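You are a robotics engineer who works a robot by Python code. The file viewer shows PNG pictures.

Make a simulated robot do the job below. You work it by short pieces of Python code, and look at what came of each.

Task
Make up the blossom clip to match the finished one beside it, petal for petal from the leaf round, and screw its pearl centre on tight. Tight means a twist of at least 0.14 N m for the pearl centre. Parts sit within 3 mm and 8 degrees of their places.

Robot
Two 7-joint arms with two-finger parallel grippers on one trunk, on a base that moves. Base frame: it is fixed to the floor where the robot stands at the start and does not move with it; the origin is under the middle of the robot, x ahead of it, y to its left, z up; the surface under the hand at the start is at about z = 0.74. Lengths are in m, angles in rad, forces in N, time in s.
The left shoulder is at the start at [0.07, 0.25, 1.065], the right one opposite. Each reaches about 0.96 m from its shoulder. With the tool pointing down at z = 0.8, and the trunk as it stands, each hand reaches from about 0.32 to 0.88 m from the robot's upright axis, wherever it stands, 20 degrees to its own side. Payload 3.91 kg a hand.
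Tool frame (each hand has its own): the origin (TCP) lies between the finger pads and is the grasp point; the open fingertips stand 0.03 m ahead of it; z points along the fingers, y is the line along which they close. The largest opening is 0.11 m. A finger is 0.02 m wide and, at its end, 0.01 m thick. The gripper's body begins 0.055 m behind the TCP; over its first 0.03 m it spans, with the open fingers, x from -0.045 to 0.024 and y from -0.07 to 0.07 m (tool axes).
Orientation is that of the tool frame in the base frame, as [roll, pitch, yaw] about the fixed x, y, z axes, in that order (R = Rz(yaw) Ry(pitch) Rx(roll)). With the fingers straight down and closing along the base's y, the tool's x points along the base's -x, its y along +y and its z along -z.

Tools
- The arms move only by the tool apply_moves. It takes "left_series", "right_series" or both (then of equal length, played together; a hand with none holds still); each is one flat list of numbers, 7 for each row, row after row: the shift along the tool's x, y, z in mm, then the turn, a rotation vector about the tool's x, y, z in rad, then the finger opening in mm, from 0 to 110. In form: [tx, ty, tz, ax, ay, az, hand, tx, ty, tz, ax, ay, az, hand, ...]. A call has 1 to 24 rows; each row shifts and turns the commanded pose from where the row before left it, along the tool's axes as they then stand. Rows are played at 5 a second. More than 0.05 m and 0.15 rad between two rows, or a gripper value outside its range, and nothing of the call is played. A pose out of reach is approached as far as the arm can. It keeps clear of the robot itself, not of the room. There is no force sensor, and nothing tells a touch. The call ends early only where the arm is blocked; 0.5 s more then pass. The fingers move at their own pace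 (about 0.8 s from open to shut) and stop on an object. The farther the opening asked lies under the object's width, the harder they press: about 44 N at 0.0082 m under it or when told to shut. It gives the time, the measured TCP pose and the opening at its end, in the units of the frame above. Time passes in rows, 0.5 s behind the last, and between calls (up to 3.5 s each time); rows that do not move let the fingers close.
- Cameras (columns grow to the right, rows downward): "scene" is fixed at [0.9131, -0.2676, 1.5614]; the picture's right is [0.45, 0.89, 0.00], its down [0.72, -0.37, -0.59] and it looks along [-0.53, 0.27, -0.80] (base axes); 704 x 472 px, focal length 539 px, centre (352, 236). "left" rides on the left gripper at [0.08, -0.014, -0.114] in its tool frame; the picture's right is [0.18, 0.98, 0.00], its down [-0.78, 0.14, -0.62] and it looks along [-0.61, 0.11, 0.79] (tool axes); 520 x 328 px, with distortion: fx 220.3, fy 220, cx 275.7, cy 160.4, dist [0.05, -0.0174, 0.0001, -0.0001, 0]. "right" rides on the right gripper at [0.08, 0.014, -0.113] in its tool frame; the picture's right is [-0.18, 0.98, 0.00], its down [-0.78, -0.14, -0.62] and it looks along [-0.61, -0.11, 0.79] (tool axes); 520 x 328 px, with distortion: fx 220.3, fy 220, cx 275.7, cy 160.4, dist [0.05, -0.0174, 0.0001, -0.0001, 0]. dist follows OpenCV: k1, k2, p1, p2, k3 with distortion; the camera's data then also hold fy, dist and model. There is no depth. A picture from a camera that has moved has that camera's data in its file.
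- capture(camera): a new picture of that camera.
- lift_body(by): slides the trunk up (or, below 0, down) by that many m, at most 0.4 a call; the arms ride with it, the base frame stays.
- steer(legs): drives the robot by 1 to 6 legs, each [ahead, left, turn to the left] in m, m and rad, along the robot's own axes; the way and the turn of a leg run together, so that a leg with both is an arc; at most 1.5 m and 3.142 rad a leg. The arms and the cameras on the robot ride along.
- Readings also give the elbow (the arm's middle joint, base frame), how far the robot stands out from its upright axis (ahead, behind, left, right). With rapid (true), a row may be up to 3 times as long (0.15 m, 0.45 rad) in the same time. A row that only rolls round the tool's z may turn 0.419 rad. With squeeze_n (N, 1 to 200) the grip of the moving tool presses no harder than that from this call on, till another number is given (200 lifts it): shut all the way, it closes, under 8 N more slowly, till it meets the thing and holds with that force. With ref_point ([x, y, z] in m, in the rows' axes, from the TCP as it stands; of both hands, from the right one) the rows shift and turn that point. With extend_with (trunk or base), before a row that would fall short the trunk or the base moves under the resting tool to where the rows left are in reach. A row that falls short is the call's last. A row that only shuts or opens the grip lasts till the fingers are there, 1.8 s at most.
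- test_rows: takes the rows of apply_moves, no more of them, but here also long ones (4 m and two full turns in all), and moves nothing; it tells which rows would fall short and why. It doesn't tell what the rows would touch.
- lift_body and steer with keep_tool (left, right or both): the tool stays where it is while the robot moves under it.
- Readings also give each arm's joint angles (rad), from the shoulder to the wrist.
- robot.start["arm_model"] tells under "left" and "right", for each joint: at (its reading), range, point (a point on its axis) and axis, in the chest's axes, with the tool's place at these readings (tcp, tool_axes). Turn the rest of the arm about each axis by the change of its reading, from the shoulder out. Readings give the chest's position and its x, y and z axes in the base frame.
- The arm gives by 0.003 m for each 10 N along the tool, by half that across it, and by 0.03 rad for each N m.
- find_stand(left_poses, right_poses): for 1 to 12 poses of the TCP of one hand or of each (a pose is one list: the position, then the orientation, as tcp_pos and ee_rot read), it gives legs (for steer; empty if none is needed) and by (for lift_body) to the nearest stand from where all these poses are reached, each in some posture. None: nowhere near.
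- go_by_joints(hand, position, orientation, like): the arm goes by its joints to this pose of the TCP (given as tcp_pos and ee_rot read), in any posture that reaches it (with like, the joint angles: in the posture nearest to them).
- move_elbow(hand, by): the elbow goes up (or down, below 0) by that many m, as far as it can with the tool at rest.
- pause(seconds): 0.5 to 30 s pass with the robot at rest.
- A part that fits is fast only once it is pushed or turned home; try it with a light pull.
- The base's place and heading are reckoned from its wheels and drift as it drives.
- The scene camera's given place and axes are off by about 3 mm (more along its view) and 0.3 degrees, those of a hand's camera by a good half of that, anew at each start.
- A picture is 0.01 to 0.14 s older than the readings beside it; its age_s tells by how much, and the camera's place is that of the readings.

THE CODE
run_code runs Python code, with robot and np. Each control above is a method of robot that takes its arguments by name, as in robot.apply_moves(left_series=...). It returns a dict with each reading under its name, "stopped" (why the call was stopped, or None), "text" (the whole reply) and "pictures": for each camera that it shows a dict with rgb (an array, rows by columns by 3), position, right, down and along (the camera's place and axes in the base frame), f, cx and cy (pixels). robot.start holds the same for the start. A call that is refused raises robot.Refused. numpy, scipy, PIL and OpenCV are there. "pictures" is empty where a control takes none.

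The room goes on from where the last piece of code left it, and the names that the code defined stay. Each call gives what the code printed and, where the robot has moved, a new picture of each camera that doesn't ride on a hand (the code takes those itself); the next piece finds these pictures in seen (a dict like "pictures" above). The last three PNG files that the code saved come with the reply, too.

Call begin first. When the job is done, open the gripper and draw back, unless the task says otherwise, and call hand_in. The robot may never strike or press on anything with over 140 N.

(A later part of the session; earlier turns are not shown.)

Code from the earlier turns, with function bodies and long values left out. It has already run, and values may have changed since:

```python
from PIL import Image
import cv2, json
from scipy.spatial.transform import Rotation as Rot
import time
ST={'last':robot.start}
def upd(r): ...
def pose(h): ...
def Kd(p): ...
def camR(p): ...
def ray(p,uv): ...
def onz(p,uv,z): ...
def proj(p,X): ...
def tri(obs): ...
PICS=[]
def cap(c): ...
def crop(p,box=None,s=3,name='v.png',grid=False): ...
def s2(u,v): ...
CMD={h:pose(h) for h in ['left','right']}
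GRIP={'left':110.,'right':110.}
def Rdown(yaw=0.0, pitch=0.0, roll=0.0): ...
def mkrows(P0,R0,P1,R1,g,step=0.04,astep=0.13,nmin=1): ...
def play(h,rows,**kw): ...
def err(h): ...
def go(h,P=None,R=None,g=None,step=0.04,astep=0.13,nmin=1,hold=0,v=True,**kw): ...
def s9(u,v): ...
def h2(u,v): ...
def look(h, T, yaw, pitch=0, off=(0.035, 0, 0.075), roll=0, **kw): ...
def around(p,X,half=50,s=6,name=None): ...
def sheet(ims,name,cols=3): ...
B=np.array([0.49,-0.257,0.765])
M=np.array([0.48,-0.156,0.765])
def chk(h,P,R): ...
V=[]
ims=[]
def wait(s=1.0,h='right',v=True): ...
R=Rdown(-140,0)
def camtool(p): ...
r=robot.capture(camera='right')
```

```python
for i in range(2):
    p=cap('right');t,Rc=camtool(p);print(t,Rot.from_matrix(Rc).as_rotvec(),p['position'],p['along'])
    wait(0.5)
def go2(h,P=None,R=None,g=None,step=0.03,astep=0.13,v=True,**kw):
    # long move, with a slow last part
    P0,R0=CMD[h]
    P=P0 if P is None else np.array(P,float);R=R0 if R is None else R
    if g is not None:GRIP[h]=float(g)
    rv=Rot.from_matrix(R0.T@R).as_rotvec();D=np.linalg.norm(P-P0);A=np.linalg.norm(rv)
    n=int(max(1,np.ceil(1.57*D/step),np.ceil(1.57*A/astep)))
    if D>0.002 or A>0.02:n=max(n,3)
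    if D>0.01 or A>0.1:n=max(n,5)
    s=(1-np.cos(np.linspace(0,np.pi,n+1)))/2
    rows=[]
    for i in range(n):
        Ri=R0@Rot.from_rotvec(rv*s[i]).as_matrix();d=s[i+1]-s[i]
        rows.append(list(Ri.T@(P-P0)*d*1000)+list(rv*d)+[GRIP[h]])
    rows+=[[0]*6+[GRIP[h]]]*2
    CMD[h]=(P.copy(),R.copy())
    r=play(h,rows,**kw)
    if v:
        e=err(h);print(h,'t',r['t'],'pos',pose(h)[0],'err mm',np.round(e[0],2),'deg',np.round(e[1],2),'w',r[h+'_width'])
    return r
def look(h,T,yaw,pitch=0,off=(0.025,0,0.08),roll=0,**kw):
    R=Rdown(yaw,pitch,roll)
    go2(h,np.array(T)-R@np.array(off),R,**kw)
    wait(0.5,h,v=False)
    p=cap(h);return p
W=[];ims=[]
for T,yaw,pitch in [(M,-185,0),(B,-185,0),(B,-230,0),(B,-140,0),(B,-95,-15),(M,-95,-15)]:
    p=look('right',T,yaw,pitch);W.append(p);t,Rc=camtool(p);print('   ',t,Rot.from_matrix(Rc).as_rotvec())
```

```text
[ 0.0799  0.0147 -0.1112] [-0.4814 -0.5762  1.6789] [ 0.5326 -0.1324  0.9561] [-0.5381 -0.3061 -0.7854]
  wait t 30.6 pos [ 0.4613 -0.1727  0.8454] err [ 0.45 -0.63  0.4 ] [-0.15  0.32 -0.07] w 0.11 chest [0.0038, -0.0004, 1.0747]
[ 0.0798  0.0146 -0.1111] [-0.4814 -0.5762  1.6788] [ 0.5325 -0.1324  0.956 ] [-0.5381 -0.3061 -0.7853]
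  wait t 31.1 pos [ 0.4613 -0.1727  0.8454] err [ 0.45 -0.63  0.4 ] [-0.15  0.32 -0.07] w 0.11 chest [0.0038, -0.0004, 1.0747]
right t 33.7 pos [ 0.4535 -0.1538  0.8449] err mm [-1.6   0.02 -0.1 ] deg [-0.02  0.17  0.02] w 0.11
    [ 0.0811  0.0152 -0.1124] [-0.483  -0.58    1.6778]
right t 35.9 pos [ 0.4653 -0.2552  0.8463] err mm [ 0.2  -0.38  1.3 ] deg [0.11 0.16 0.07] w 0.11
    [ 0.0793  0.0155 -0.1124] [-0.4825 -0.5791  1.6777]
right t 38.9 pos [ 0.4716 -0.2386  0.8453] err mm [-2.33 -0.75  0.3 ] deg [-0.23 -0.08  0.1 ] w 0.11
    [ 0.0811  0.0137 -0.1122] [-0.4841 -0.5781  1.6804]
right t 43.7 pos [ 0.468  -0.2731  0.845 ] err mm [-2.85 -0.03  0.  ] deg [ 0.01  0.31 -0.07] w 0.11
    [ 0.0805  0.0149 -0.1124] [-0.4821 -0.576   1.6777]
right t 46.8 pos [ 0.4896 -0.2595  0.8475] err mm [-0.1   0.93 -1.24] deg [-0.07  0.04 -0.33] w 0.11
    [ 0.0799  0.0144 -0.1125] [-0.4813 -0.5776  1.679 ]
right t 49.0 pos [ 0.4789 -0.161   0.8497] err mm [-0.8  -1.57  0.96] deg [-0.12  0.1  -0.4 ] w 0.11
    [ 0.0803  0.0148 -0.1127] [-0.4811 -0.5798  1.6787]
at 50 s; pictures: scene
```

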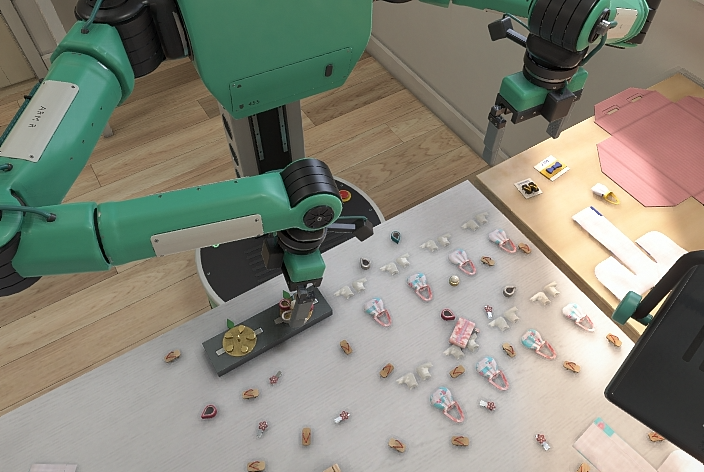

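```python
for T,yaw,pitch in [(M,-45,-25),(B,-45,-25),(B,0,-30),(M,0,-30),(M,0,5),(B,0,5),(B,40,0)]:
    p=look('right',T,yaw,pitch);W.append(p)
# gripper mask (right, open)
def gmask(h):
    m=np.full((328,520),255,np.uint8)
    if h=='right':
        poly=np.array([(0,262),(88,245),(110,192),(160,142),(185,120),(205,122),(214,148),(200,186),(340,168),(344,95),(372,93),(400,115),(425,155),(458,170),(460,220),(520,290),(520,328),(0,328)])
    else:
        poly=np.array([(0,290),(70,220),(62,190),(95,152),(150,108),(180,92),(202,95),(202,130),(185,160),(352,182),(338,140),(350,120),(370,122),(432,195),(462,245),(520,300),(520,328),(0,328)])
    cv2.fillPoly(m,[poly],0);return m
sift=cv2.SIFT_create(contrastThreshold=0.012)
def feats(p):
    if 'kp' not in p:
        g=cv2.cvtColor(p['rgb'],cv2.COLOR_RGB2GRAY);g=cv2.resize(g,None,fx=2,fy=2,interpolation=cv2.INTER_CUBIC)
        m=cv2.resize(gmask(p['cam']),None,fx=2,fy=2,interpolation=cv2.INTER_NEAREST)
        k,d=sift.detectAndCompute(g,m)
        p['kp']=np.array([x.pt for x in k])/2-0.25-0.125;p['ks']=np.array([x.size for x in k])/2
        d=np.sqrt(d/d.sum(1,keepdims=True));p['ds']=d
    return p['kp'],p['ds']
def pairmatch(a,b,tol=5):
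    ka,da=feats(a);kb,db=feats(b)
    D=2-2*da@db.T
    j=D.argmin(1);i2=D.argmin(0);srt=np.sort(D,1)
    out=[]
    for i in np.where((i2[j]==np.arange(len(j)))&(srt[:,0]<0.6*srt[:,1]))[0]:
        if a['ks'][i]>12:continue
        X,e=tri([(a,ka[i]),(b,kb[j[i]])])
        if 0.72<X[2]<0.80 and max(np.linalg.norm(e[0]),np.linalg.norm(e[1]))<tol: out.append((i,j[i]))
    return out
def tracks(VS):
    par={}
    def f(x):
        while par.setdefault(x,x)!=x:x=par[x]
        return x
    for a in range(len(VS)):
        for b in range(a+1,len(VS)):
            for i,j in pairmatch(VS[a],VS[b]):
                par[f((a,tuple(np.round(VS[a]['kp'][i],2))))]=f((b,tuple(np.round(VS[b]['kp'][j],2))))
    G={}
    for x in list(par):G.setdefault(f(x),[]).append(x)
    T=[g for g in G.values() if len(g)>=3 and len(set(x[0] for x in g))==len(g)]
    return T
VS=PICS[:]
t0=time.time();TR=tracks(VS);print(len(VS),len(TR),sum(map(len,TR)),time.time()-t0)
```

```text
right t 52.2 pos [ 0.4708 -0.1483  0.8476] err mm [-1.31 -0.19 -0.47] deg [-0.01 -0.13 -0.2 ] w 0.11
right t 54.4 pos [ 0.4806 -0.2502  0.8466] err mm [-1.51 -1.09 -1.47] deg [ 0.06 -0.2  -0.15] w 0.11
right t 57.4 pos [ 0.4705 -0.2578  0.8476] err mm [-1.15 -0.8   0.82] deg [-0.02  0.09  0.02] w 0.11
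right t 59.6 pos [ 0.4614 -0.1568  0.8462] err mm [-0.25 -0.8  -0.58] deg [-0.13  0.03 -0.11] w 0.11
right t 62.2 pos [ 0.5116 -0.1566  0.8436] err mm [-0.28 -0.6   1.08] deg [ 0.03 -0.24  0.03] w 0.11
right t 64.4 pos [ 0.5212 -0.2579  0.8428] err mm [-0.68 -0.9   0.28] deg [ 0.03 -0.24 -0.09] w 0.11
right t 67.3 pos [ 0.5079 -0.2409  0.8469] err mm [-1.25  0.03  1.9 ] deg [-0.14  0.03 -0.15] w 0.11
28 732 3033 23.528960466384888
at 68 s; pictures: scene
```

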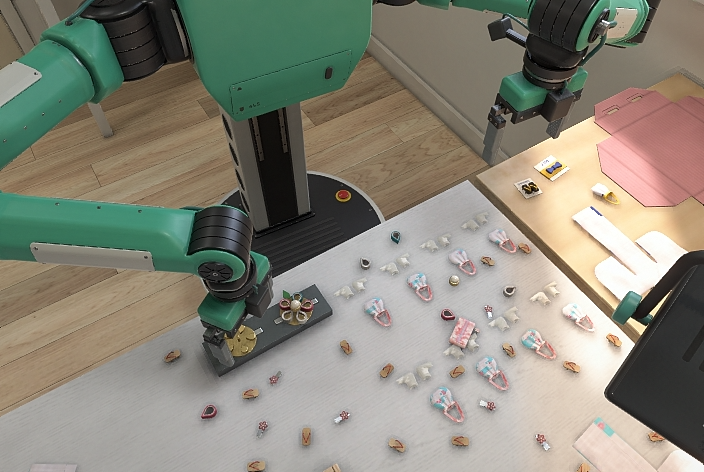

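```python
from scipy.sparse import lil_matrix
def projv(Xc,p):
    x=Xc[:,0]/Xc[:,2];y=Xc[:,1]/Xc[:,2];r2=x*x+y*y
    k1,k2,p1,p2,k3=Kd(p)[1];c=1+k1*r2+k2*r2*r2
    xd=x*c+2*p1*x*y+p2*(r2+2*x*x);yd=y*c+p1*(r2+2*y*y)+2*p2*x*y
    return np.c_[p['f']*xd+p['cx'],p.get('fy',p['f'])*yd+p['cy']]
def BA(VS,TR,sp=0.7,sr=0.1,he0=None):
    vi=np.array([x[0] for g in TR for x in g]);uv=np.array([x[1] for g in TR for x in g]);ti=np.array([k for k,g in enumerate(TR) for x in g])
    X0=np.array([tri([(VS[a],np.array(u)) for a,u in g])[0] for g in TR])
    C0=np.array([p['position'] for p in VS]);R0=np.array([camR(p) for p in VS]);n=len(VS)
    def cams(x):
        he=x[:6];d=x[6:6+6*n].reshape(n,6)
        C=C0+R0@he[:3]/1000+d[:,:3]/1000
        R=Rot.from_rotvec(np.radians(d[:,3:])).as_matrix()@R0@Rot.from_rotvec(np.radians(he[3:])).as_matrix()
        return C,R,d
    def res(x,w):
        C,R,d=cams(x);X=X0+x[6+6*n:].reshape(-1,3)/1000
        Xc=np.einsum('nji,nj->ni',R[vi],X[ti]-C[vi])
        e=projv(Xc,VS[0])-uv
        return np.r_[(e*w[:,None]/0.4).ravel(),(d/np.array([sp]*3+[sr]*3)).ravel(),x[:6]/np.array([2,2,2,.2,.2,.2])]
    N=6+6*n+3*len(TR);m=len(vi)
    S=lil_matrix((2*m+6*n+6,N),dtype=int)
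    for k in range(m):
        S[2*k:2*k+2,:6]=1;S[2*k:2*k+2,6+6*vi[k]:12+6*vi[k]]=1;S[2*k:2*k+2,6+6*n+3*ti[k]:6+6*n+3*ti[k]+3]=1
    for k in range(6*n):S[2*m+k,6+k]=1
    for k in range(6):S[2*m+6*n+k,k]=1
    from scipy.optimize._numdiff import approx_derivative,group_columns
    from scipy.sparse.linalg import spsolve
    from scipy.sparse import identity
    S=S.tocsc();gr=group_columns(S)
    x=np.zeros(N);w=np.ones(m)
    for it in range(12):
        r=res(x,w);J=approx_derivative(lambda y:res(y,w),x,method='2-point',abs_step=1e-4,sparsity=(S,gr))
        x=x-spsolve((J.T@J+1e-4*identity(N)).tocsc(),J.T@r)
        e=np.linalg.norm(res(x,np.ones(m))[:2*m].reshape(-1,2)*0.4,axis=1)
        w=1/np.sqrt(1+(e/0.6)**2)
    C,R,d=cams(x)
    print('med err',np.median(e),'he',x[:6])
    return x[:6],C,R,d,X0+x[6+6*n:].reshape(-1,3)/1000
t0=time.time()
he,C_,R_,d_,X_=BA(VS,TR)
print(time.time()-t0)
for p,d in zip(VS,d_):
    t,Rc=camtool(p)
    print(p['id'],np.round(d,2),' tcp-vs-cam',np.round(p['pose'][1]@(t-[0.08,0.0145,-0.1123])*1000,2))
```

```text
med err 0.23946937910892638 he [ 1.9708  0.95   -1.5499 -0.0602 -0.0141  0.0557]
6.339813947677612
0 [ 0.37  1.66 -0.15 -0.03 -0.03  0.14]  tcp-vs-cam [ 1.01 -1.23 -0.19]
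1 [ 1.   -1.2  -0.36 -0.02  0.05  0.01]  tcp-vs-cam [-1.21  0.57  1.55]
2 [ 0.4   0.05 -0.41  0.06  0.02 -0.05]  tcp-vs-cam [1.41 0.15 0.54]
3 [-0.81 -0.3  -0.66 -0.04  0.01  0.07]  tcp-vs-cam [1.14 0.48 0.15]
4 [-0.33  0.2   0.06  0.01 -0.02 -0.04]  tcp-vs-cam [ 0.54  0.64 -0.61]
5 [-0.53  1.07  0.04 -0.01  0.05 -0.  ]  tcp-vs-cam [ 1.01 -0.69 -0.48]
6 [-1.04  0.44 -0.67 -0.05  0.01 -0.11]  tcp-vs-cam [ 1.31 -0.1   0.66]
7 [ 1.01 -1.08 -0.66 -0.05 -0.05  0.08]  tcp-vs-cam [-0.79  1.74  1.17]
8 [-0.78  0.46 -0.41  0.05 -0.05  0.03]  tcp-vs-cam [-0.12 -0.78 -1.2 ]
9 [-0.08 -1.09  0.21 -0.09  0.02  0.  ]  tcp-vs-cam [-0.45  0.95  0.55]
10 [-0.36 -0.71  0.2   0.03  0.01  0.04]  tcp-vs-cam [-1.09  0.18 -0.68]
11 [ 0.44 -0.15  1.04  0.05  0.01 -0.01]  tcp-vs-cam [ 0.11  0.47 -1.98]
12 [-0.39 -0.14  0.59  0.08  0.06  0.04]  tcp-vs-cam [-1.24  0.4  -0.87]
13 [-0.25  0.64  0.84 -0.02  0.05 -0.03]  tcp-vs-cam [ 0.02 -0.23 -1.09]
14 [-0.14  0.65  0.93 -0.03  0.06 -0.04]  tcp-vs-cam [-0.08 -0.23 -1.19]
15 [-0.42  0.21 -0.03  0.07 -0.02 -0.03]  tcp-vs-cam [ 1.   -0.82  0.13]
16 [ 0.5   0.24  0.14  0.02 -0.13 -0.03]  tcp-vs-cam [-0.8  -0.92  0.13]
17 [-0.05  0.53 -0.17 -0.05  0.02  0.06]  tcp-vs-cam [ 1.32 -0.32 -0.14]
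18 [-0.02 -0.16  0.2  -0.01  0.06 -0.13]  tcp-vs-cam [0.64 0.04 0.06]
19 [ 0.02 -0.19  0.17 -0.01 -0.04 -0.06]  tcp-vs-cam [-0.07 -0.03  0.17]
20 [ 0.07 -0.31 -0.68 -0.05  0.01  0.  ]  tcp-vs-cam [0.35 0.33 0.36]
21 [ 0.65  0.43 -0.74  0.07  0.01  0.03]  tcp-vs-cam [-0.01  0.45  1.51]
22 [ 0.42 -0.44 -0.3  -0.01 -0.05 -0.06]  tcp-vs-cam [ 0.19  0.75 -0.39]
23 [1.03 0.46 0.07 0.02 0.09 0.02]  tcp-vs-cam [-1.45 -0.27 -1.15]
24 [-0.07 -1.55  0.23 -0.1  -0.    0.04]  tcp-vs-cam [ 0.45  2.24 -1.46]
25 [-0.73 -0.13  0.24  0.07  0.04 -0.06]  tcp-vs-cam [ 0.72  0.71 -0.65]
26 [-0.27  1.07  0.48  0.13  0.02  0.  ]  tcp-vs-cam [ 0.02 -1.19 -0.35]
27 [ 0.38 -0.65 -0.19  0.05 -0.04  0.02]  tcp-vs-cam [-0.02  0.21 -1.7 ]
at 68 s; pictures: none, as the robot has not moved
```

```python
HE={'right':he.copy(),'left':np.zeros(6)}
def setpose(p,C,R):
    p['position']=np.array(C);p['right'],p['down'],p['along']=R[:,0].copy(),R[:,1].copy(),R[:,2].copy()
NOM={}
ts=[camtool(p) for p in VS]
NOM['right']=(np.mean([t[0] for t in ts],0),Rot.from_matrix([t[1] for t in ts]).mean().as_matrix())
print(NOM['right'])
for p,C,R in zip(VS,C_,R_):
    p['raw']=(p['position'].copy(),camR(p));setpose(p,C,R)
def ortho(p,c,z,half=0.04,n=480,ang=0):
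    # top view: picture right=+y, down=+x
    g=(np.arange(n)+0.5)/n*2*half-half
    XX,YY=np.meshgrid(g,g,indexing='ij')
    ca,sa=np.cos(np.radians(ang)),np.sin(np.radians(ang))
    X=np.c_[c[0]+ca*XX.ravel()-sa*YY.ravel(),c[1]+sa*XX.ravel()+ca*YY.ravel(),np.full(n*n,z)]
    uv=projv((X-p['position'])@camR(p),p).astype(np.float32).reshape(n,n,2)
    return cv2.remap(p['rgb'],uv[...,0],uv[...,1],cv2.INTER_CUBIC)
near=X_[np.linalg.norm(X_[:,:2]-B[:2],axis=1)<0.06]
print(near[np.argsort(near[:,2])])
print(np.percentile(X_[:,2],[5,10,25,50]))
```

```text
(array([ 0.0799,  0.0146, -0.112 ]), array([[-0.1788, -0.7754, -0.6056],
       [ 0.9839, -0.1408, -0.1102],
       [ 0.0002, -0.6155,  0.7881]]))
[[ 0.4967 -0.2545  0.7155]
 [ 0.5068 -0.2402  0.7227]
 [ 0.4797 -0.2051  0.728 ]
 [ 0.5007 -0.2425  0.7336]
 [ 0.5196 -0.251   0.7353]
 [ 0.5047 -0.2395  0.7367]
 [ 0.518  -0.2552  0.7396]
 [ 0.4521 -0.2692  0.7402]
 [ 0.4605 -0.2553  0.7413]
 [ 0.4953 -0.3031  0.7435]
 [ 0.4546 -0.2571  0.7447]
 [ 0.5149 -0.2501  0.7524]
 [ 0.4513 -0.26    0.7526]
 [ 0.5172 -0.272   0.7527]
 [ 0.4658 -0.2587  0.7533]
 [ 0.4698 -0.3135  0.7541]
 [ 0.5116 -0.2408  0.7542]
 [ 0.5187 -0.251   0.7542]
 [ 0.5131 -0.2792  0.7544]
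 [ 0.4564 -0.2523  0.7544]
 [ 0.4512 -0.2637  0.7549]
 [ 0.4523 -0.2673  0.7552]
 [ 0.4643 -0.2667  0.7553]
 [ 0.5055 -0.2399  0.7554]
 [ 0.4614 -0.2558  0.7554]
 [ 0.4942 -0.2194  0.7554]
 [ 0.4754 -0.2409  0.7555]
 [ 0.4929 -0.2204  0.7558]
 [ 0.4629 -0.2691  0.7561]
 [ 0.4848 -0.2349  0.7561]
 [ 0.4836 -0.2294  0.7562]
 [ 0.4907 -0.219   0.7562]
 [ 0.4863 -0.223   0.7562]
 [ 0.4845 -0.2221  0.7563]
 [ 0.4721 -0.2433  0.7563]
 [ 0.502  -0.2982  0.7563]
 [ 0.4878 -0.2193  0.7565]
 [ 0.4924 -0.2214  0.7565]
 [ 0.4916 -0.2216  0.7566]
 [ 0.4479 -0.2637  0.7566]
 [ 0.4867 -0.221   0.7566]
 [ 0.494  -0.2176  0.7566]
 [ 0.4925 -0.2203  0.7567]
 [ 0.4954 -0.2995  0.7567]
 [ 0.4914 -0.2983  0.7567]
 [ 0.4867 -0.2254  0.7567]
 [ 0.4515 -0.2607  0.7568]
 [ 0.4852 -0.2325  0.7568]
 [ 0.4902 -0.2882  0.7568]
 [ 0.5017 -0.2956  0.7569]
 [ 0.4471 -0.2613  0.7569]
 [ 0.487  -0.2307  0.757 ]
 [ 0.4902 -0.2991  0.7571]
 [ 0.4898 -0.2214  0.7571]
 [ 0.4887 -0.2205  0.7571]
 [ 0.4702 -0.2628  0.7572]
 [ 0.4982 -0.2322  0.7573]
 [ 0.4958 -0.2939  0.7574]
 [ 0.484  -0.2392  0.7575]
 [ 0.4973 -0.2302  0.7575]
 [ 0.4874 -0.2218  0.7575]
 [ 0.4931 -0.2227  0.7576]
 [ 0.4849 -0.2345  0.7577]
 [ 0.4565 -0.2582  0.7578]
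 [ 0.4969 -0.2994  0.7578]
 [ 0.4649 -0.256   0.7578]
 [ 0.4869 -0.2335  0.7578]
 [ 0.4826 -0.2335  0.758 ]
 [ 0.4958 -0.2309  0.7581]
 [ 0.4795 -0.237   0.7581]
 [ 0.4841 -0.2312  0.7581]
 [ 0.4875 -0.2331  0.7581]
 [ 0.4884 -0.2319  0.7581]
 [ 0.4642 -0.2649  0.7583]
 [ 0.4985 -0.2306  0.7583]
 [ 0.4843 -0.2344  0.7584]
 [ 0.4886 -0.232   0.7584]
 [ 0.4636 -0.2588  0.7584]
 [ 0.4567 -0.2622  0.7585]
 [ 0.4961 -0.231   0.7585]
 [ 0.4658 -0.2672  0.7586]
 [ 0.4963 -0.2328  0.7586]
 [ 0.4763 -0.2397  0.759 ]
 [ 0.4654 -0.2612  0.759 ]
 [ 0.5112 -0.2433  0.7592]
 [ 0.4758 -0.2432  0.7592]
 [ 0.4691 -0.2493  0.7593]
 [ 0.4655 -0.2662  0.7593]
 [ 0.4603 -0.2685  0.7595]
 [ 0.4685 -0.2674  0.7596]
 [ 0.4797 -0.2577  0.7596]
 [ 0.4801 -0.284   0.7597]
 [ 0.4718 -0.2503  0.7598]
 [ 0.5136 -0.2461  0.7599]
 [ 0.5222 -0.2467  0.76  ]
 [ 0.5016 -0.2866  0.7601]
 [ 0.4719 -0.2767  0.7602]
 [ 0.5155 -0.2713  0.7603]
 [ 0.514  -0.2515  0.7606]
 [ 0.5122 -0.2549  0.7607]
 [ 0.4871 -0.2819  0.7607]
 [ 0.524  -0.2721  0.7607]
 [ 0.5116 -0.2712  0.7607]
 [ 0.5151 -0.249   0.7608]
 [ 0.5168 -0.2727  0.7609]
 [ 0.5012 -0.279   0.7609]
 [ 0.4984 -0.2847  0.7611]
 [ 0.4748 -0.2435  0.7614]
 [ 0.4727 -0.2443  0.7616]
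 [ 0.4995 -0.2641  0.7617]
 [ 0.5061 -0.2515  0.7618]
 [ 0.4951 -0.2344  0.7618]
 [ 0.4915 -0.2364  0.7618]
 [ 0.475  -0.2457  0.7618]
 [ 0.5068 -0.2739  0.7619]
 [ 0.5153 -0.2576  0.7619]
 [ 0.4732 -0.2436  0.762 ]
 [ 0.5086 -0.2774  0.762 ]
 [ 0.4783 -0.2742  0.762 ]
 [ 0.4775 -0.27    0.762 ]
 [ 0.5096 -0.2794  0.7621]
 [ 0.4959 -0.2338  0.7621]
 [ 0.4724 -0.2709  0.7623]
 [ 0.4855 -0.2411  0.7623]
 [ 0.4701 -0.2513  0.7626]
 [ 0.4765 -0.242   0.7628]
 [ 0.4761 -0.26    0.763 ]
 [ 0.4961 -0.2357  0.763 ]
 [ 0.4773 -0.2702  0.7631]
 [ 0.4747 -0.2442  0.7632]
 [ 0.5181 -0.2521  0.7633]
 [ 0.4966 -0.236   0.7636]
 [ 0.5061 -0.2575  0.7641]
 [ 0.4714 -0.2478  0.7641]
 [ 0.4935 -0.2389  0.7643]
 [ 0.4722 -0.2508  0.7644]
 [ 0.464  -0.2502  0.7644]
 [ 0.5081 -0.2799  0.7646]
 [ 0.4829 -0.2667  0.7646]
 [ 0.4766 -0.2798  0.765 ]
 [ 0.4949 -0.2564  0.765 ]
 [ 0.5096 -0.263   0.7651]
 [ 0.5138 -0.2604  0.7658]
 [ 0.5175 -0.262   0.7659]
 [ 0.4888 -0.1974  0.7665]
 [ 0.4748 -0.2701  0.7669]
 [ 0.4694 -0.2571  0.7678]
 [ 0.4928 -0.2569  0.7683]
 [ 0.4944 -0.2599  0.7686]
 [ 0.4905 -0.2553  0.7693]
 [ 0.4859 -0.222   0.7697]
 [ 0.4949 -0.2565  0.7715]
 [ 0.4928 -0.258   0.7719]
 [ 0.4944 -0.2569  0.7756]
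 [ 0.4929 -0.2586  0.7807]
 [ 0.5099 -0.258   0.7857]
 [ 0.4929 -0.2696  0.7893]
 [ 0.5008 -0.2125  0.7942]]
[0.7356 0.7389 0.7418 0.7459]
at 68 s; pictures: none, as the robot has not moved
```

```python
B=np.array([0.4935,-0.257,0.758])
def near_views(T,VS=VS,d=0.02):
    out=[]
    for p in VS:
        P,R=p['pose'];q=R.T@(T-P)
        if abs(q[1])<d and q[2]<0.1:out.append(p)
    return out
VB=near_views(B);print([p['id'] for p in VB])
M=np.array([0.484,-0.156,0.758]);VM=near_views(M);print([p['id'] for p in VM])
def blend(VV,c,z,half=0.04,n=480,ang=0):
    A=np.array([ortho(p,c,z,half,n,ang).astype(float) for p in VV])
    A/=A.mean((1,2,3),keepdims=True)/110
    return np.clip(A.mean(0),0,255).astype(np.uint8)
sheet([Image.fromarray(blend(VB,B,z)) for z in [0.758,0.760,0.762,0.764,0.766,0.776]],'a.png')
sheet([Image.fromarray(blend(VM,M,z)) for z in [0.766,0.768,0.770,0.772,0.774,0.782]],'b.png')
```

```text
[1, 4, 5, 8, 9, 10, 16, 17, 18, 19, 22, 23, 26, 27]
[2, 3, 6, 7, 8, 11, 12, 13, 14, 15, 19, 20, 21, 24, 25]
at 68 s; pictures: a.png, b.png
```

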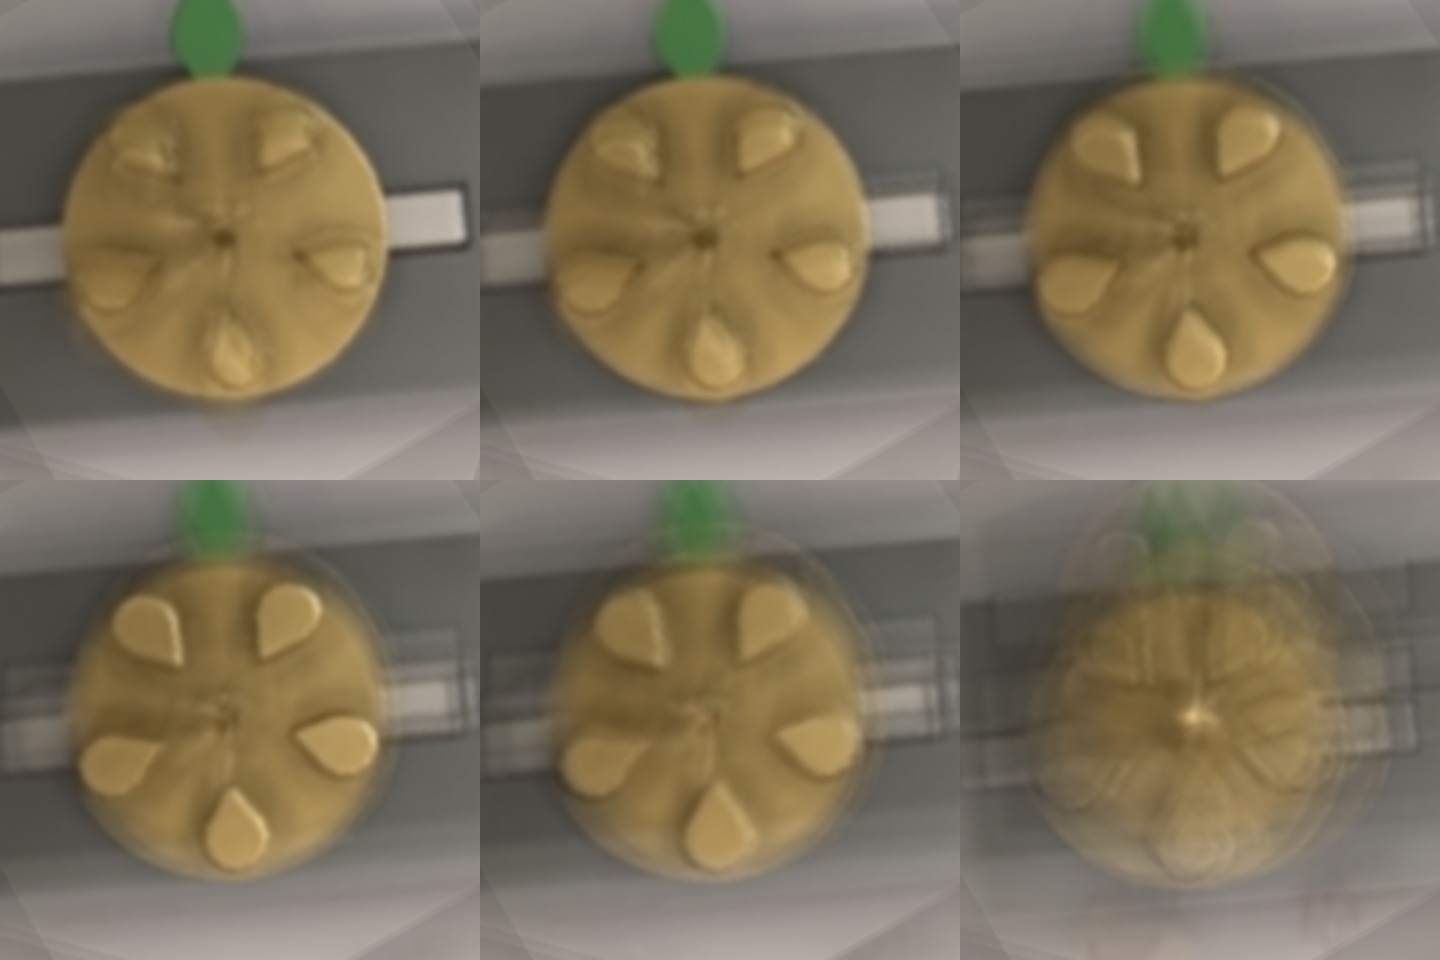

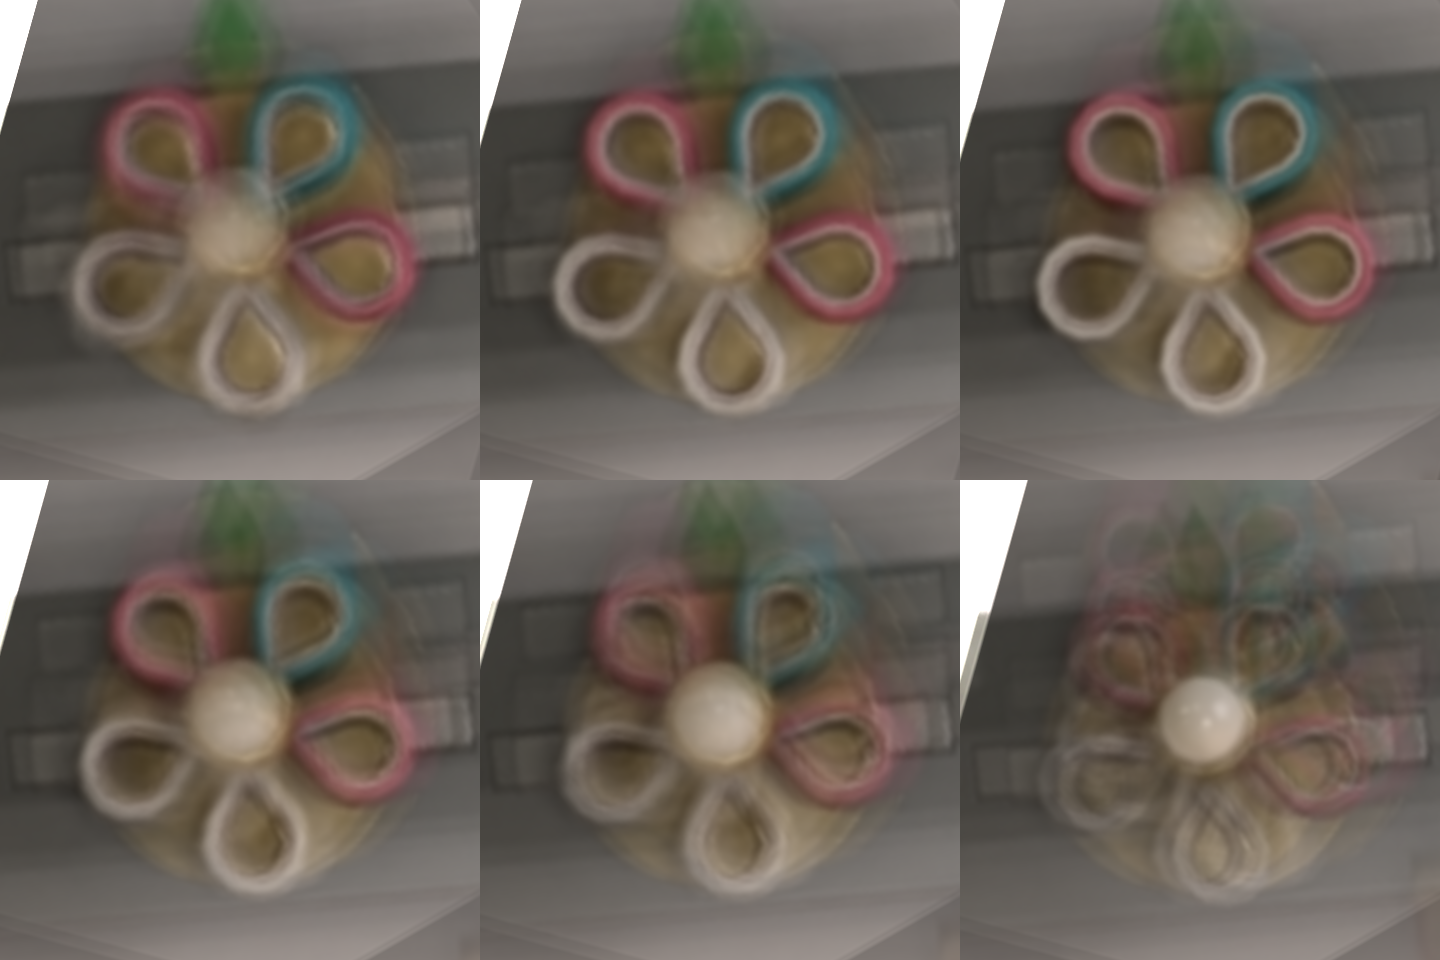

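```python
from scipy.optimize import minimize
def samp(p,X,sig=0):
    key=('f',sig)
    if key not in p:
        im=p['rgb'].astype(np.float32)
        p[key]=cv2.GaussianBlur(im,(0,0),sig) if sig else im
    uv=projv((X-p['position'])@camR(p),p).astype(np.float32)
    n=len(uv);pad=(-n)%1000
    uv=np.r_[uv,np.zeros((pad,2),np.float32)].reshape(-1,1000,2)
    out=cv2.remap(p[key],uv[...,0],uv[...,1],cv2.INTER_CUBIC,borderMode=cv2.BORDER_REPLICATE)
    return out.reshape(-1,3)[:n]
def patch(VV,c,z,ang,r0=6,r1=32,w=13,res=0.25):
    rr=np.arange(r0,r1,res)/1000;tt=np.arange(-w,w+1e-9,res)/1000
    RR,TT=np.meshgrid(rr,tt,indexing='ij');out=[]
    for k in range(5):
        a=np.radians(ang+72*k)
        X=np.c_[c[0]+np.cos(a)*RR.ravel()-np.sin(a)*TT.ravel(),c[1]+np.sin(a)*RR.ravel()+np.cos(a)*TT.ravel(),np.full(RR.size,z)]
        out.append(np.mean([samp(p,X).reshape(*RR.shape,3) for p in VV],0))
    return np.array(out)
VBc=[p for p in VB if p['id'] not in (8,19) or True]
def costB(x):
    A=patch(VBc,B[:2]+x[:2]/1000,0.7635+x[2]/1000,5+x[3],r0=10,r1=26.2,w=7,res=0.3).mean(-1)
    A=np.log(A).mean(0);A=(A+A[:,::-1])/2
    gx,gy=np.gradient(A);return -np.mean(gx**2+gy**2)*1e4
o=minimize(costB,[-0.3,-2.5,0,0],method='Nelder-Mead',options=dict(xatol=0.02,fatol=1e-4,initial_simplex=np.array([-0.3,-2.5,0,0])+np.r_[np.zeros((1,4)),np.eye(4)*0.5]))
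print(o.x,o.fun)
BC=np.r_[B[:2]+o.x[:2]/1000,0.7635+o.x[2]/1000];BA_=5+o.x[3]
VMc=[p for p in VM if p['id'] not in (8,19)]
def costM(x):
    A=patch(VMc,M[:2]+x[:2]/1000,0.770+x[2]/1000,5+x[3],r0=11,r1=31,w=10,res=0.3).mean(-1)
    A=np.log(A).mean(0);A=(A+A[:,::-1])/2
    gx,gy=np.gradient(A);return -np.mean(gx**2+gy**2)*1e4
o=minimize(costM,[0,0,0,0],method='Nelder-Mead',options=dict(xatol=0.02,fatol=1e-4,initial_simplex=np.r_[np.zeros((1,4)),np.eye(4)*0.5]))
print(o.x,o.fun)
MC=np.r_[M[:2]+o.x[:2]/1000,0.770+o.x[2]/1000];MA_=5+o.x[3]
print(BC,BA_,MC,MA_)
import matplotlib;matplotlib.use('Agg');import matplotlib.pyplot as plt
fig,ax=plt.subplots(1,3,figsize=(16,6))
for a,(VV,c,z,an) in zip(ax,[(VBc,BC,BC[2],BA_),(VMc,MC,MC[2],MA_),(VMc,MC,BC[2],MA_)]):
    A=patch(VV,c,z,an,res=0.1).mean(0);A=(A-A.min())/(A.max()-A.min())
    a.imshow(A,extent=(-13.05,13.05,31.95,5.95));a.set_xticks(range(-12,13,2));a.set_yticks(range(6,32,2));a.grid(alpha=0.25)
plt.tight_layout();plt.savefig('a.png');plt.close()
```

```text
[-0.4697 -2.1728  0.544   0.3186] -13.9453706741333
[-0.2002  0.2829 -0.5954  0.4905] -29.903343200683594
[ 0.493  -0.2592  0.764 ] 5.318602792343984 [ 0.4838 -0.1557  0.7694] 5.490531100854946
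Traceback (most recent call last):
  File "code15", line 38, in <module>
    import matplotlib;matplotlib.use('Agg');import matplotlib.pyplot as plt
    ^^^^^^^^^^^^^^^^^
ModuleNotFoundError: No module named 'matplotlib'
at 68 s; pictures: none, as the robot has not moved
```

```python
from PIL import ImageDraw
def gridim(A,x0,y0,res,s=2,stepmm=2):
    A=(A-A.min())/(A.max()-A.min())*255
    I=Image.fromarray(A.astype(np.uint8)).resize((A.shape[1]*s,A.shape[0]*s),Image.BICUBIC);d=ImageDraw.Draw(I,'RGBA')
    k=s/res
    for x in range(int(np.ceil(x0/stepmm))*stepmm,int(x0+A.shape[1]*res),stepmm):
        u=(x-x0)*k+s/2;d.line([(u,0),(u,I.height)],fill=(0,255,255,50));d.text((u+1,0),str(x),fill=(255,255,0))
    for y in range(int(np.ceil(y0/stepmm))*stepmm,int(y0+A.shape[0]*res),stepmm):
        u=(y-y0)*k+s/2;d.line([(0,u),(I.width,u)],fill=(0,255,255,50));d.text((0,u+1),str(y),fill=(255,255,0))
    return I
ims=[]
for (VV,c,z,an) in [(VBc,BC,BC[2],BA_),(VMc,MC,MC[2],MA_),(VMc,MC,BC[2],MA_)]:
    A=patch(VV,c,z,an,res=0.1)
    ims.append(gridim(A.mean(0),-13,6,0.1))
A=patch(VMc,MC,MC[2],MA_,res=0.1)
ims+= [gridim(A[k],-13,6,0.1) for k in (0,1,2)]
sheet(ims,'a.png')
```

```text
at 68 s; pictures: a.png
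```

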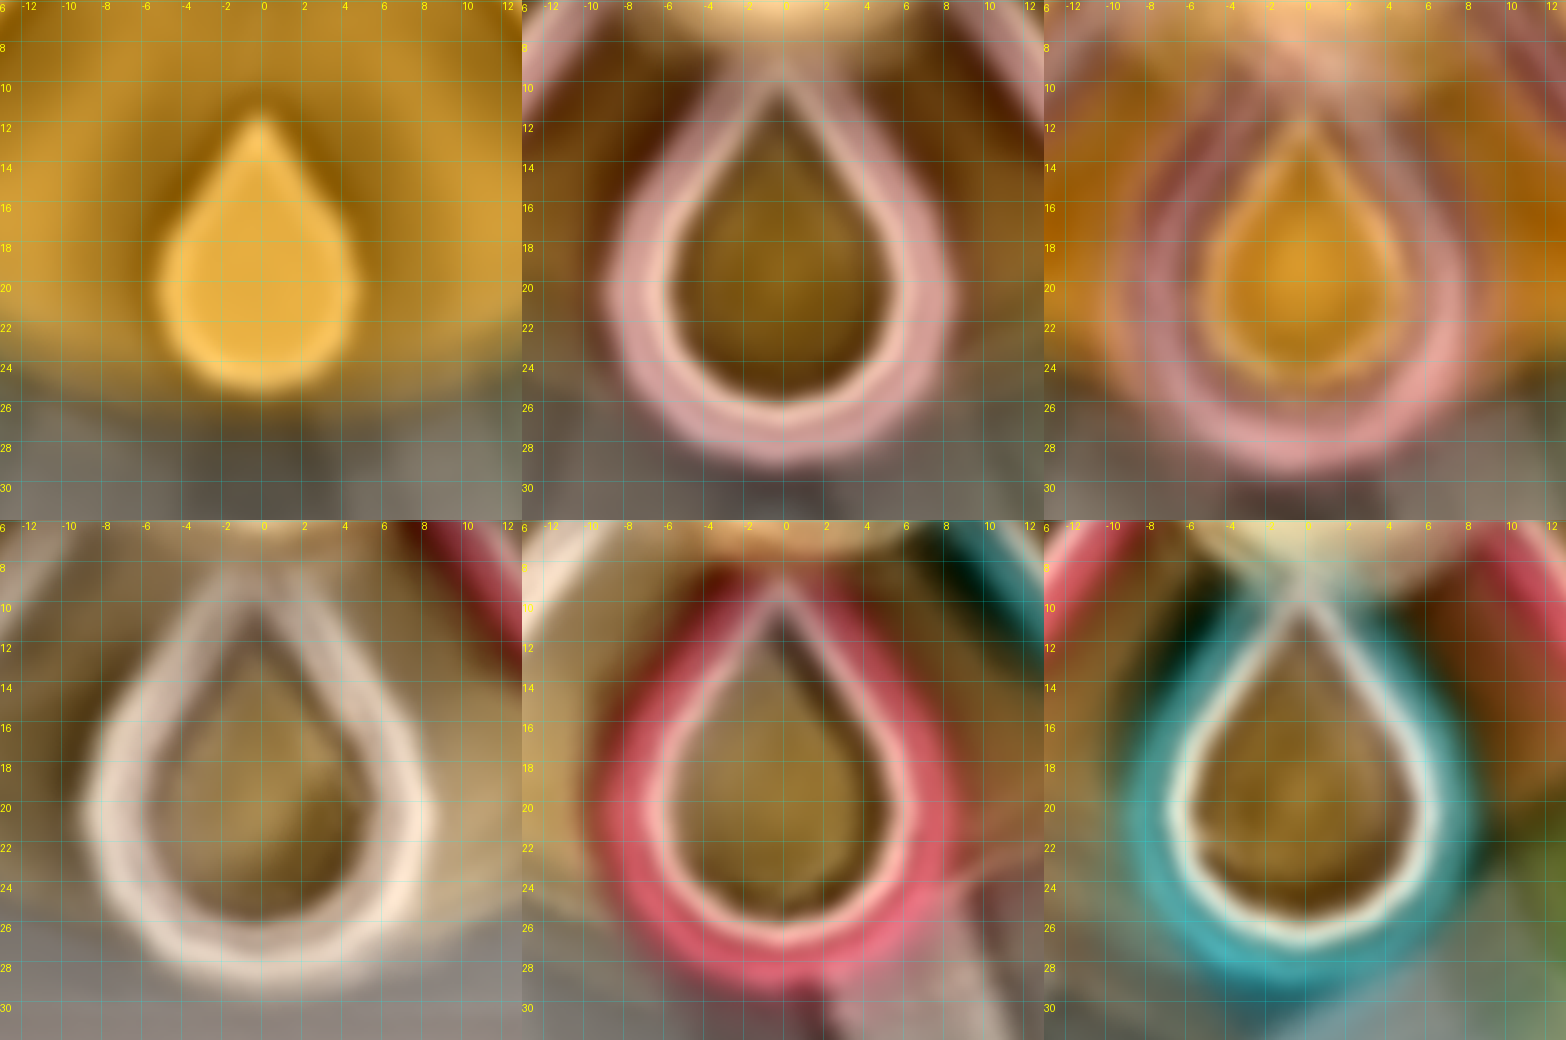

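```python
go2('right',[0.52,-0.27,0.88],Rdown(0))
P=np.array([0.50,0.25,1.02]);R=Rdown(0,-55)
print(chk('left',P,R))
go2('left',P,R)
p=cap('left');crop(p,None,2,'a.png')
```

```text
right t 70.3 pos [ 0.519  -0.2708  0.8805] err mm [-1.  -0.8  0.5] deg [ 0.04  0.29 -0.44] w 0.11
every row is in reach
left t 73.8 pos [0.4983 0.2512 1.0222] err mm [-1.7  1.2  2.2] deg [0.12 0.11 0.2 ] w 0.1101
at 74 s; pictures: scene, a.png
```

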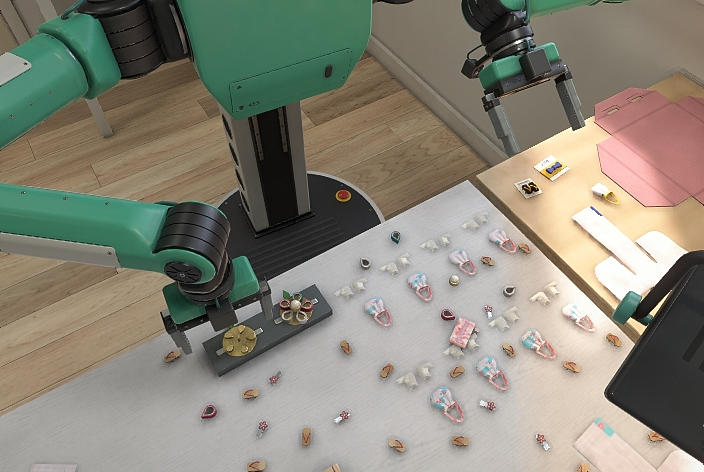

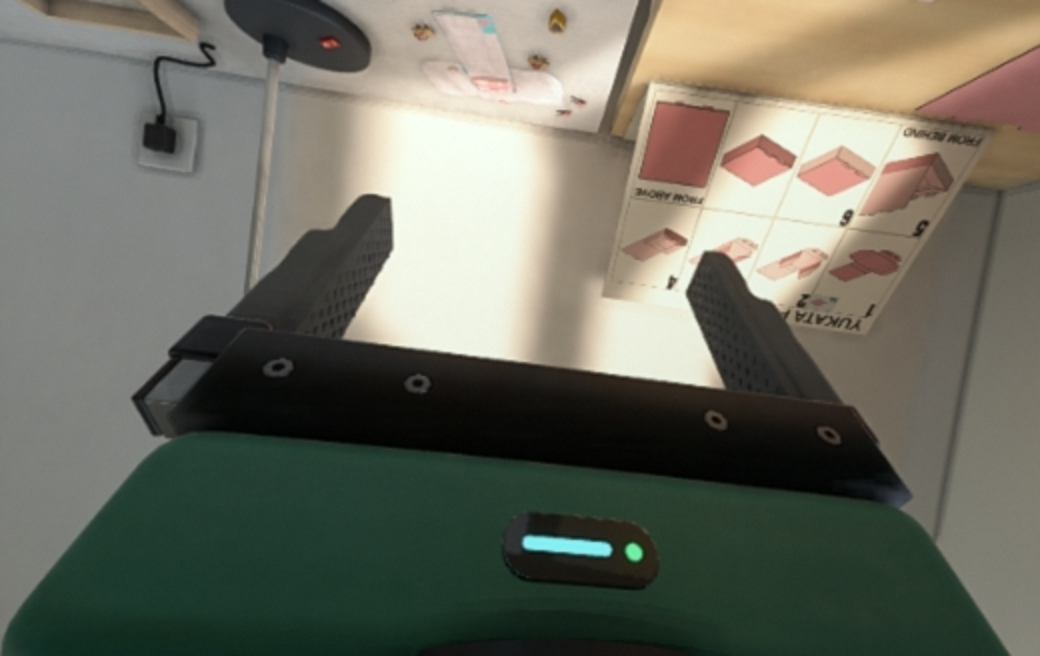

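```python
P=np.array([0.52,0.25,1.05]);R=Rdown(0,-90)
print(chk('left',P,R))
go2('left',P,R)
p=cap('left');crop(p,None,2,'a.png');pl=p
```

```text
left hand would fall short: row 1 (row 1: joint 4 at its end (1 is at the shoulder); short by 0.033 m and 0.576 rad; the last pose is in reach with the trunk moved by 0.1 m; with extend_with the robot looks for a place from which the rows are in reach)
left t 74.5 pos [0.5018 0.2513 1.0245] err mm [-18.2   1.3 -25.5] deg [-0.1  33.11  0.06] w 0.1101
at 75 s; pictures: scene, a.png
```

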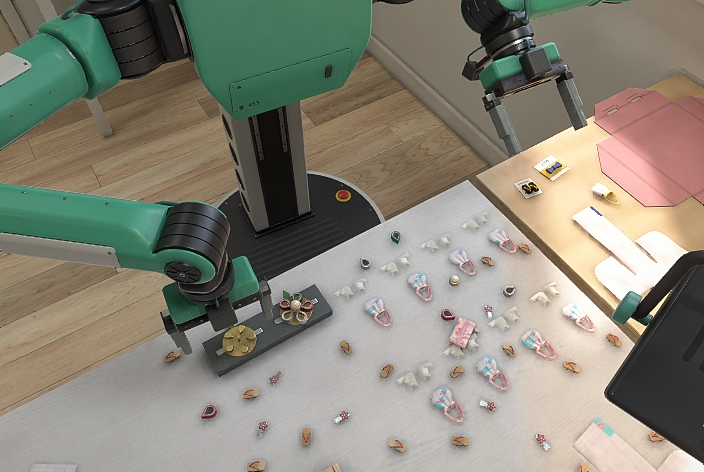

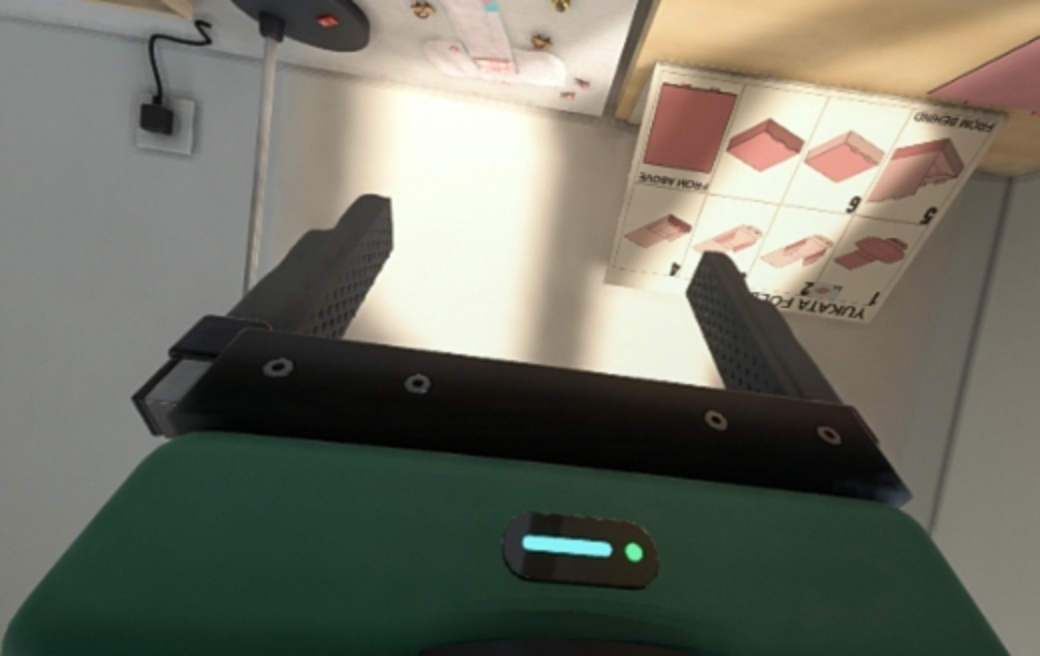

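```python
print(ST['last']['text'])
CMD['left']=pose('left')
def play(h,rows,**kw):
    for i in range(0,len(rows),24):
        r=upd(robot.apply_moves(**{h+'_series':[float(x) for row in rows[i:i+24] for x in row]},**kw))
        if r['stopped'] or 'short' in r['text']:
            print('STOPPED',r['stopped']);print(r['text']);CMD[h]=pose(h);raise RuntimeError('stopped')
    return r
def chk(h,P,R,frm=None):
    rows=mkrows(*CMD[h],np.array(P),R,GRIP[h],step=0.3,astep=0.6)
    return robot.test_rows(**{h+'_series':[float(x) for row in rows for x in row]})['text']
def sgo(h,P=None,R=None,**kw):
    P=CMD[h][0] if P is None else np.array(P,float);R=CMD[h][1] if R is None else R
    t=chk(h,P,R)
    if 'every row is in reach' not in t: print(t);raise RuntimeError('reach')
    return go2(h,P,R,**kw)
sgo('left',[0.47,0.43,1.02],Rdown(0,-20))
def cap(c):
    r=robot.capture(camera=c)
    p=r['pictures'][c];p['cam']=c
    if c!='scene':
        p['pose']=pose(c);p['cmd']=(CMD[c][0].copy(),CMD[c][1].copy());p['w']=ST['last'][c+'_width']
        C,R=p['position'].copy(),camR(p);p['raw']=(C,R)
        if c in NOM:
            P,Rt=p['pose'];t,Rc=NOM[c]
            C=(C+P+Rt@t)/2;R=Rot.from_matrix([R,Rt@Rc]).mean().as_matrix()
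            p['avg']=(C,R)
            setpose(p,C+R@HE[c][:3]/1000,R@Rot.from_rotvec(np.radians(HE[c][3:])).as_matrix())
    PICS.append(p);p['id']=len(PICS)-1
    return p
def look(h,T,yaw,pitch=0,off=(0.025,0,0.08),roll=0,**kw):
    R=Rdown(yaw,pitch,roll)
    sgo(h,np.array(T)-R@np.array(off),R,**kw)
    wait(0.5,h,v=False)
    return cap(h)
OBJ={'crimA':[0.581,-0.340,0.75],'crimB':[0.606,0.07,0.75],'whiteA':[0.452,-0.006,0.75],'whiteB':[0.615,0.19,0.75],'teal':[0.425,0.072,0.75],'pearl':[0.553,0.117,0.75]}
OV={k:[] for k in OBJ}
ims=[]
for k in ['crimA','whiteA','teal','pearl','crimB','whiteB']:
    if k=='whiteA': sgo('right',CMD['right'][0]+[0,0,0.04])
    p=look('right',OBJ[k],0,0,off=(0.025,0,0.08));OV[k].append(p);ims.append(around(p,OBJ[k],35,7))
sheet(ims,'a.png')
crop(p,None,2,'b.png')
```

```text
taken
left t 77.0 pos [0.4703 0.4309 1.0207] err mm [0.3 0.9 0.7] deg [0.03 0.35 0.16] w 0.1101
right t 78.9 pos [ 0.6031 -0.3404  0.8293] err mm [-2.9 -0.4 -0.7] deg [-0.09  0.17 -0.38] w 0.11
right t 81.1 pos [ 0.6054 -0.3428  0.8713] err mm [-0.6 -2.8  1.3] deg [-0.09  0.17 -0.38] w 0.11
right t 85.9 pos [ 0.4762 -0.0048  0.8332] err mm [-0.8  1.2  3.2] deg [-0.21  0.17 -0.38] w 0.11
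right t 87.9 pos [0.45   0.0713 0.8314] err mm [ 0.  -0.7  1.4] deg [-0.21  0.17 -0.38] w 0.11
right t 90.5 pos [0.5766 0.1162 0.8304] err mm [-1.4 -0.8  0.4] deg [-0.21  0.17 -0.38] w 0.11
right t 92.5 pos [0.6293 0.0682 0.8304] err mm [-1.7 -1.8  0.4] deg [-0.21  0.17 -0.38] w 0.11
right t 94.9 pos [0.6399 0.1887 0.8302] err mm [-0.1 -1.3  0.2] deg [-0.21  0.17 -0.38] w 0.11
at 95 s; pictures: scene, a.png, b.png
```

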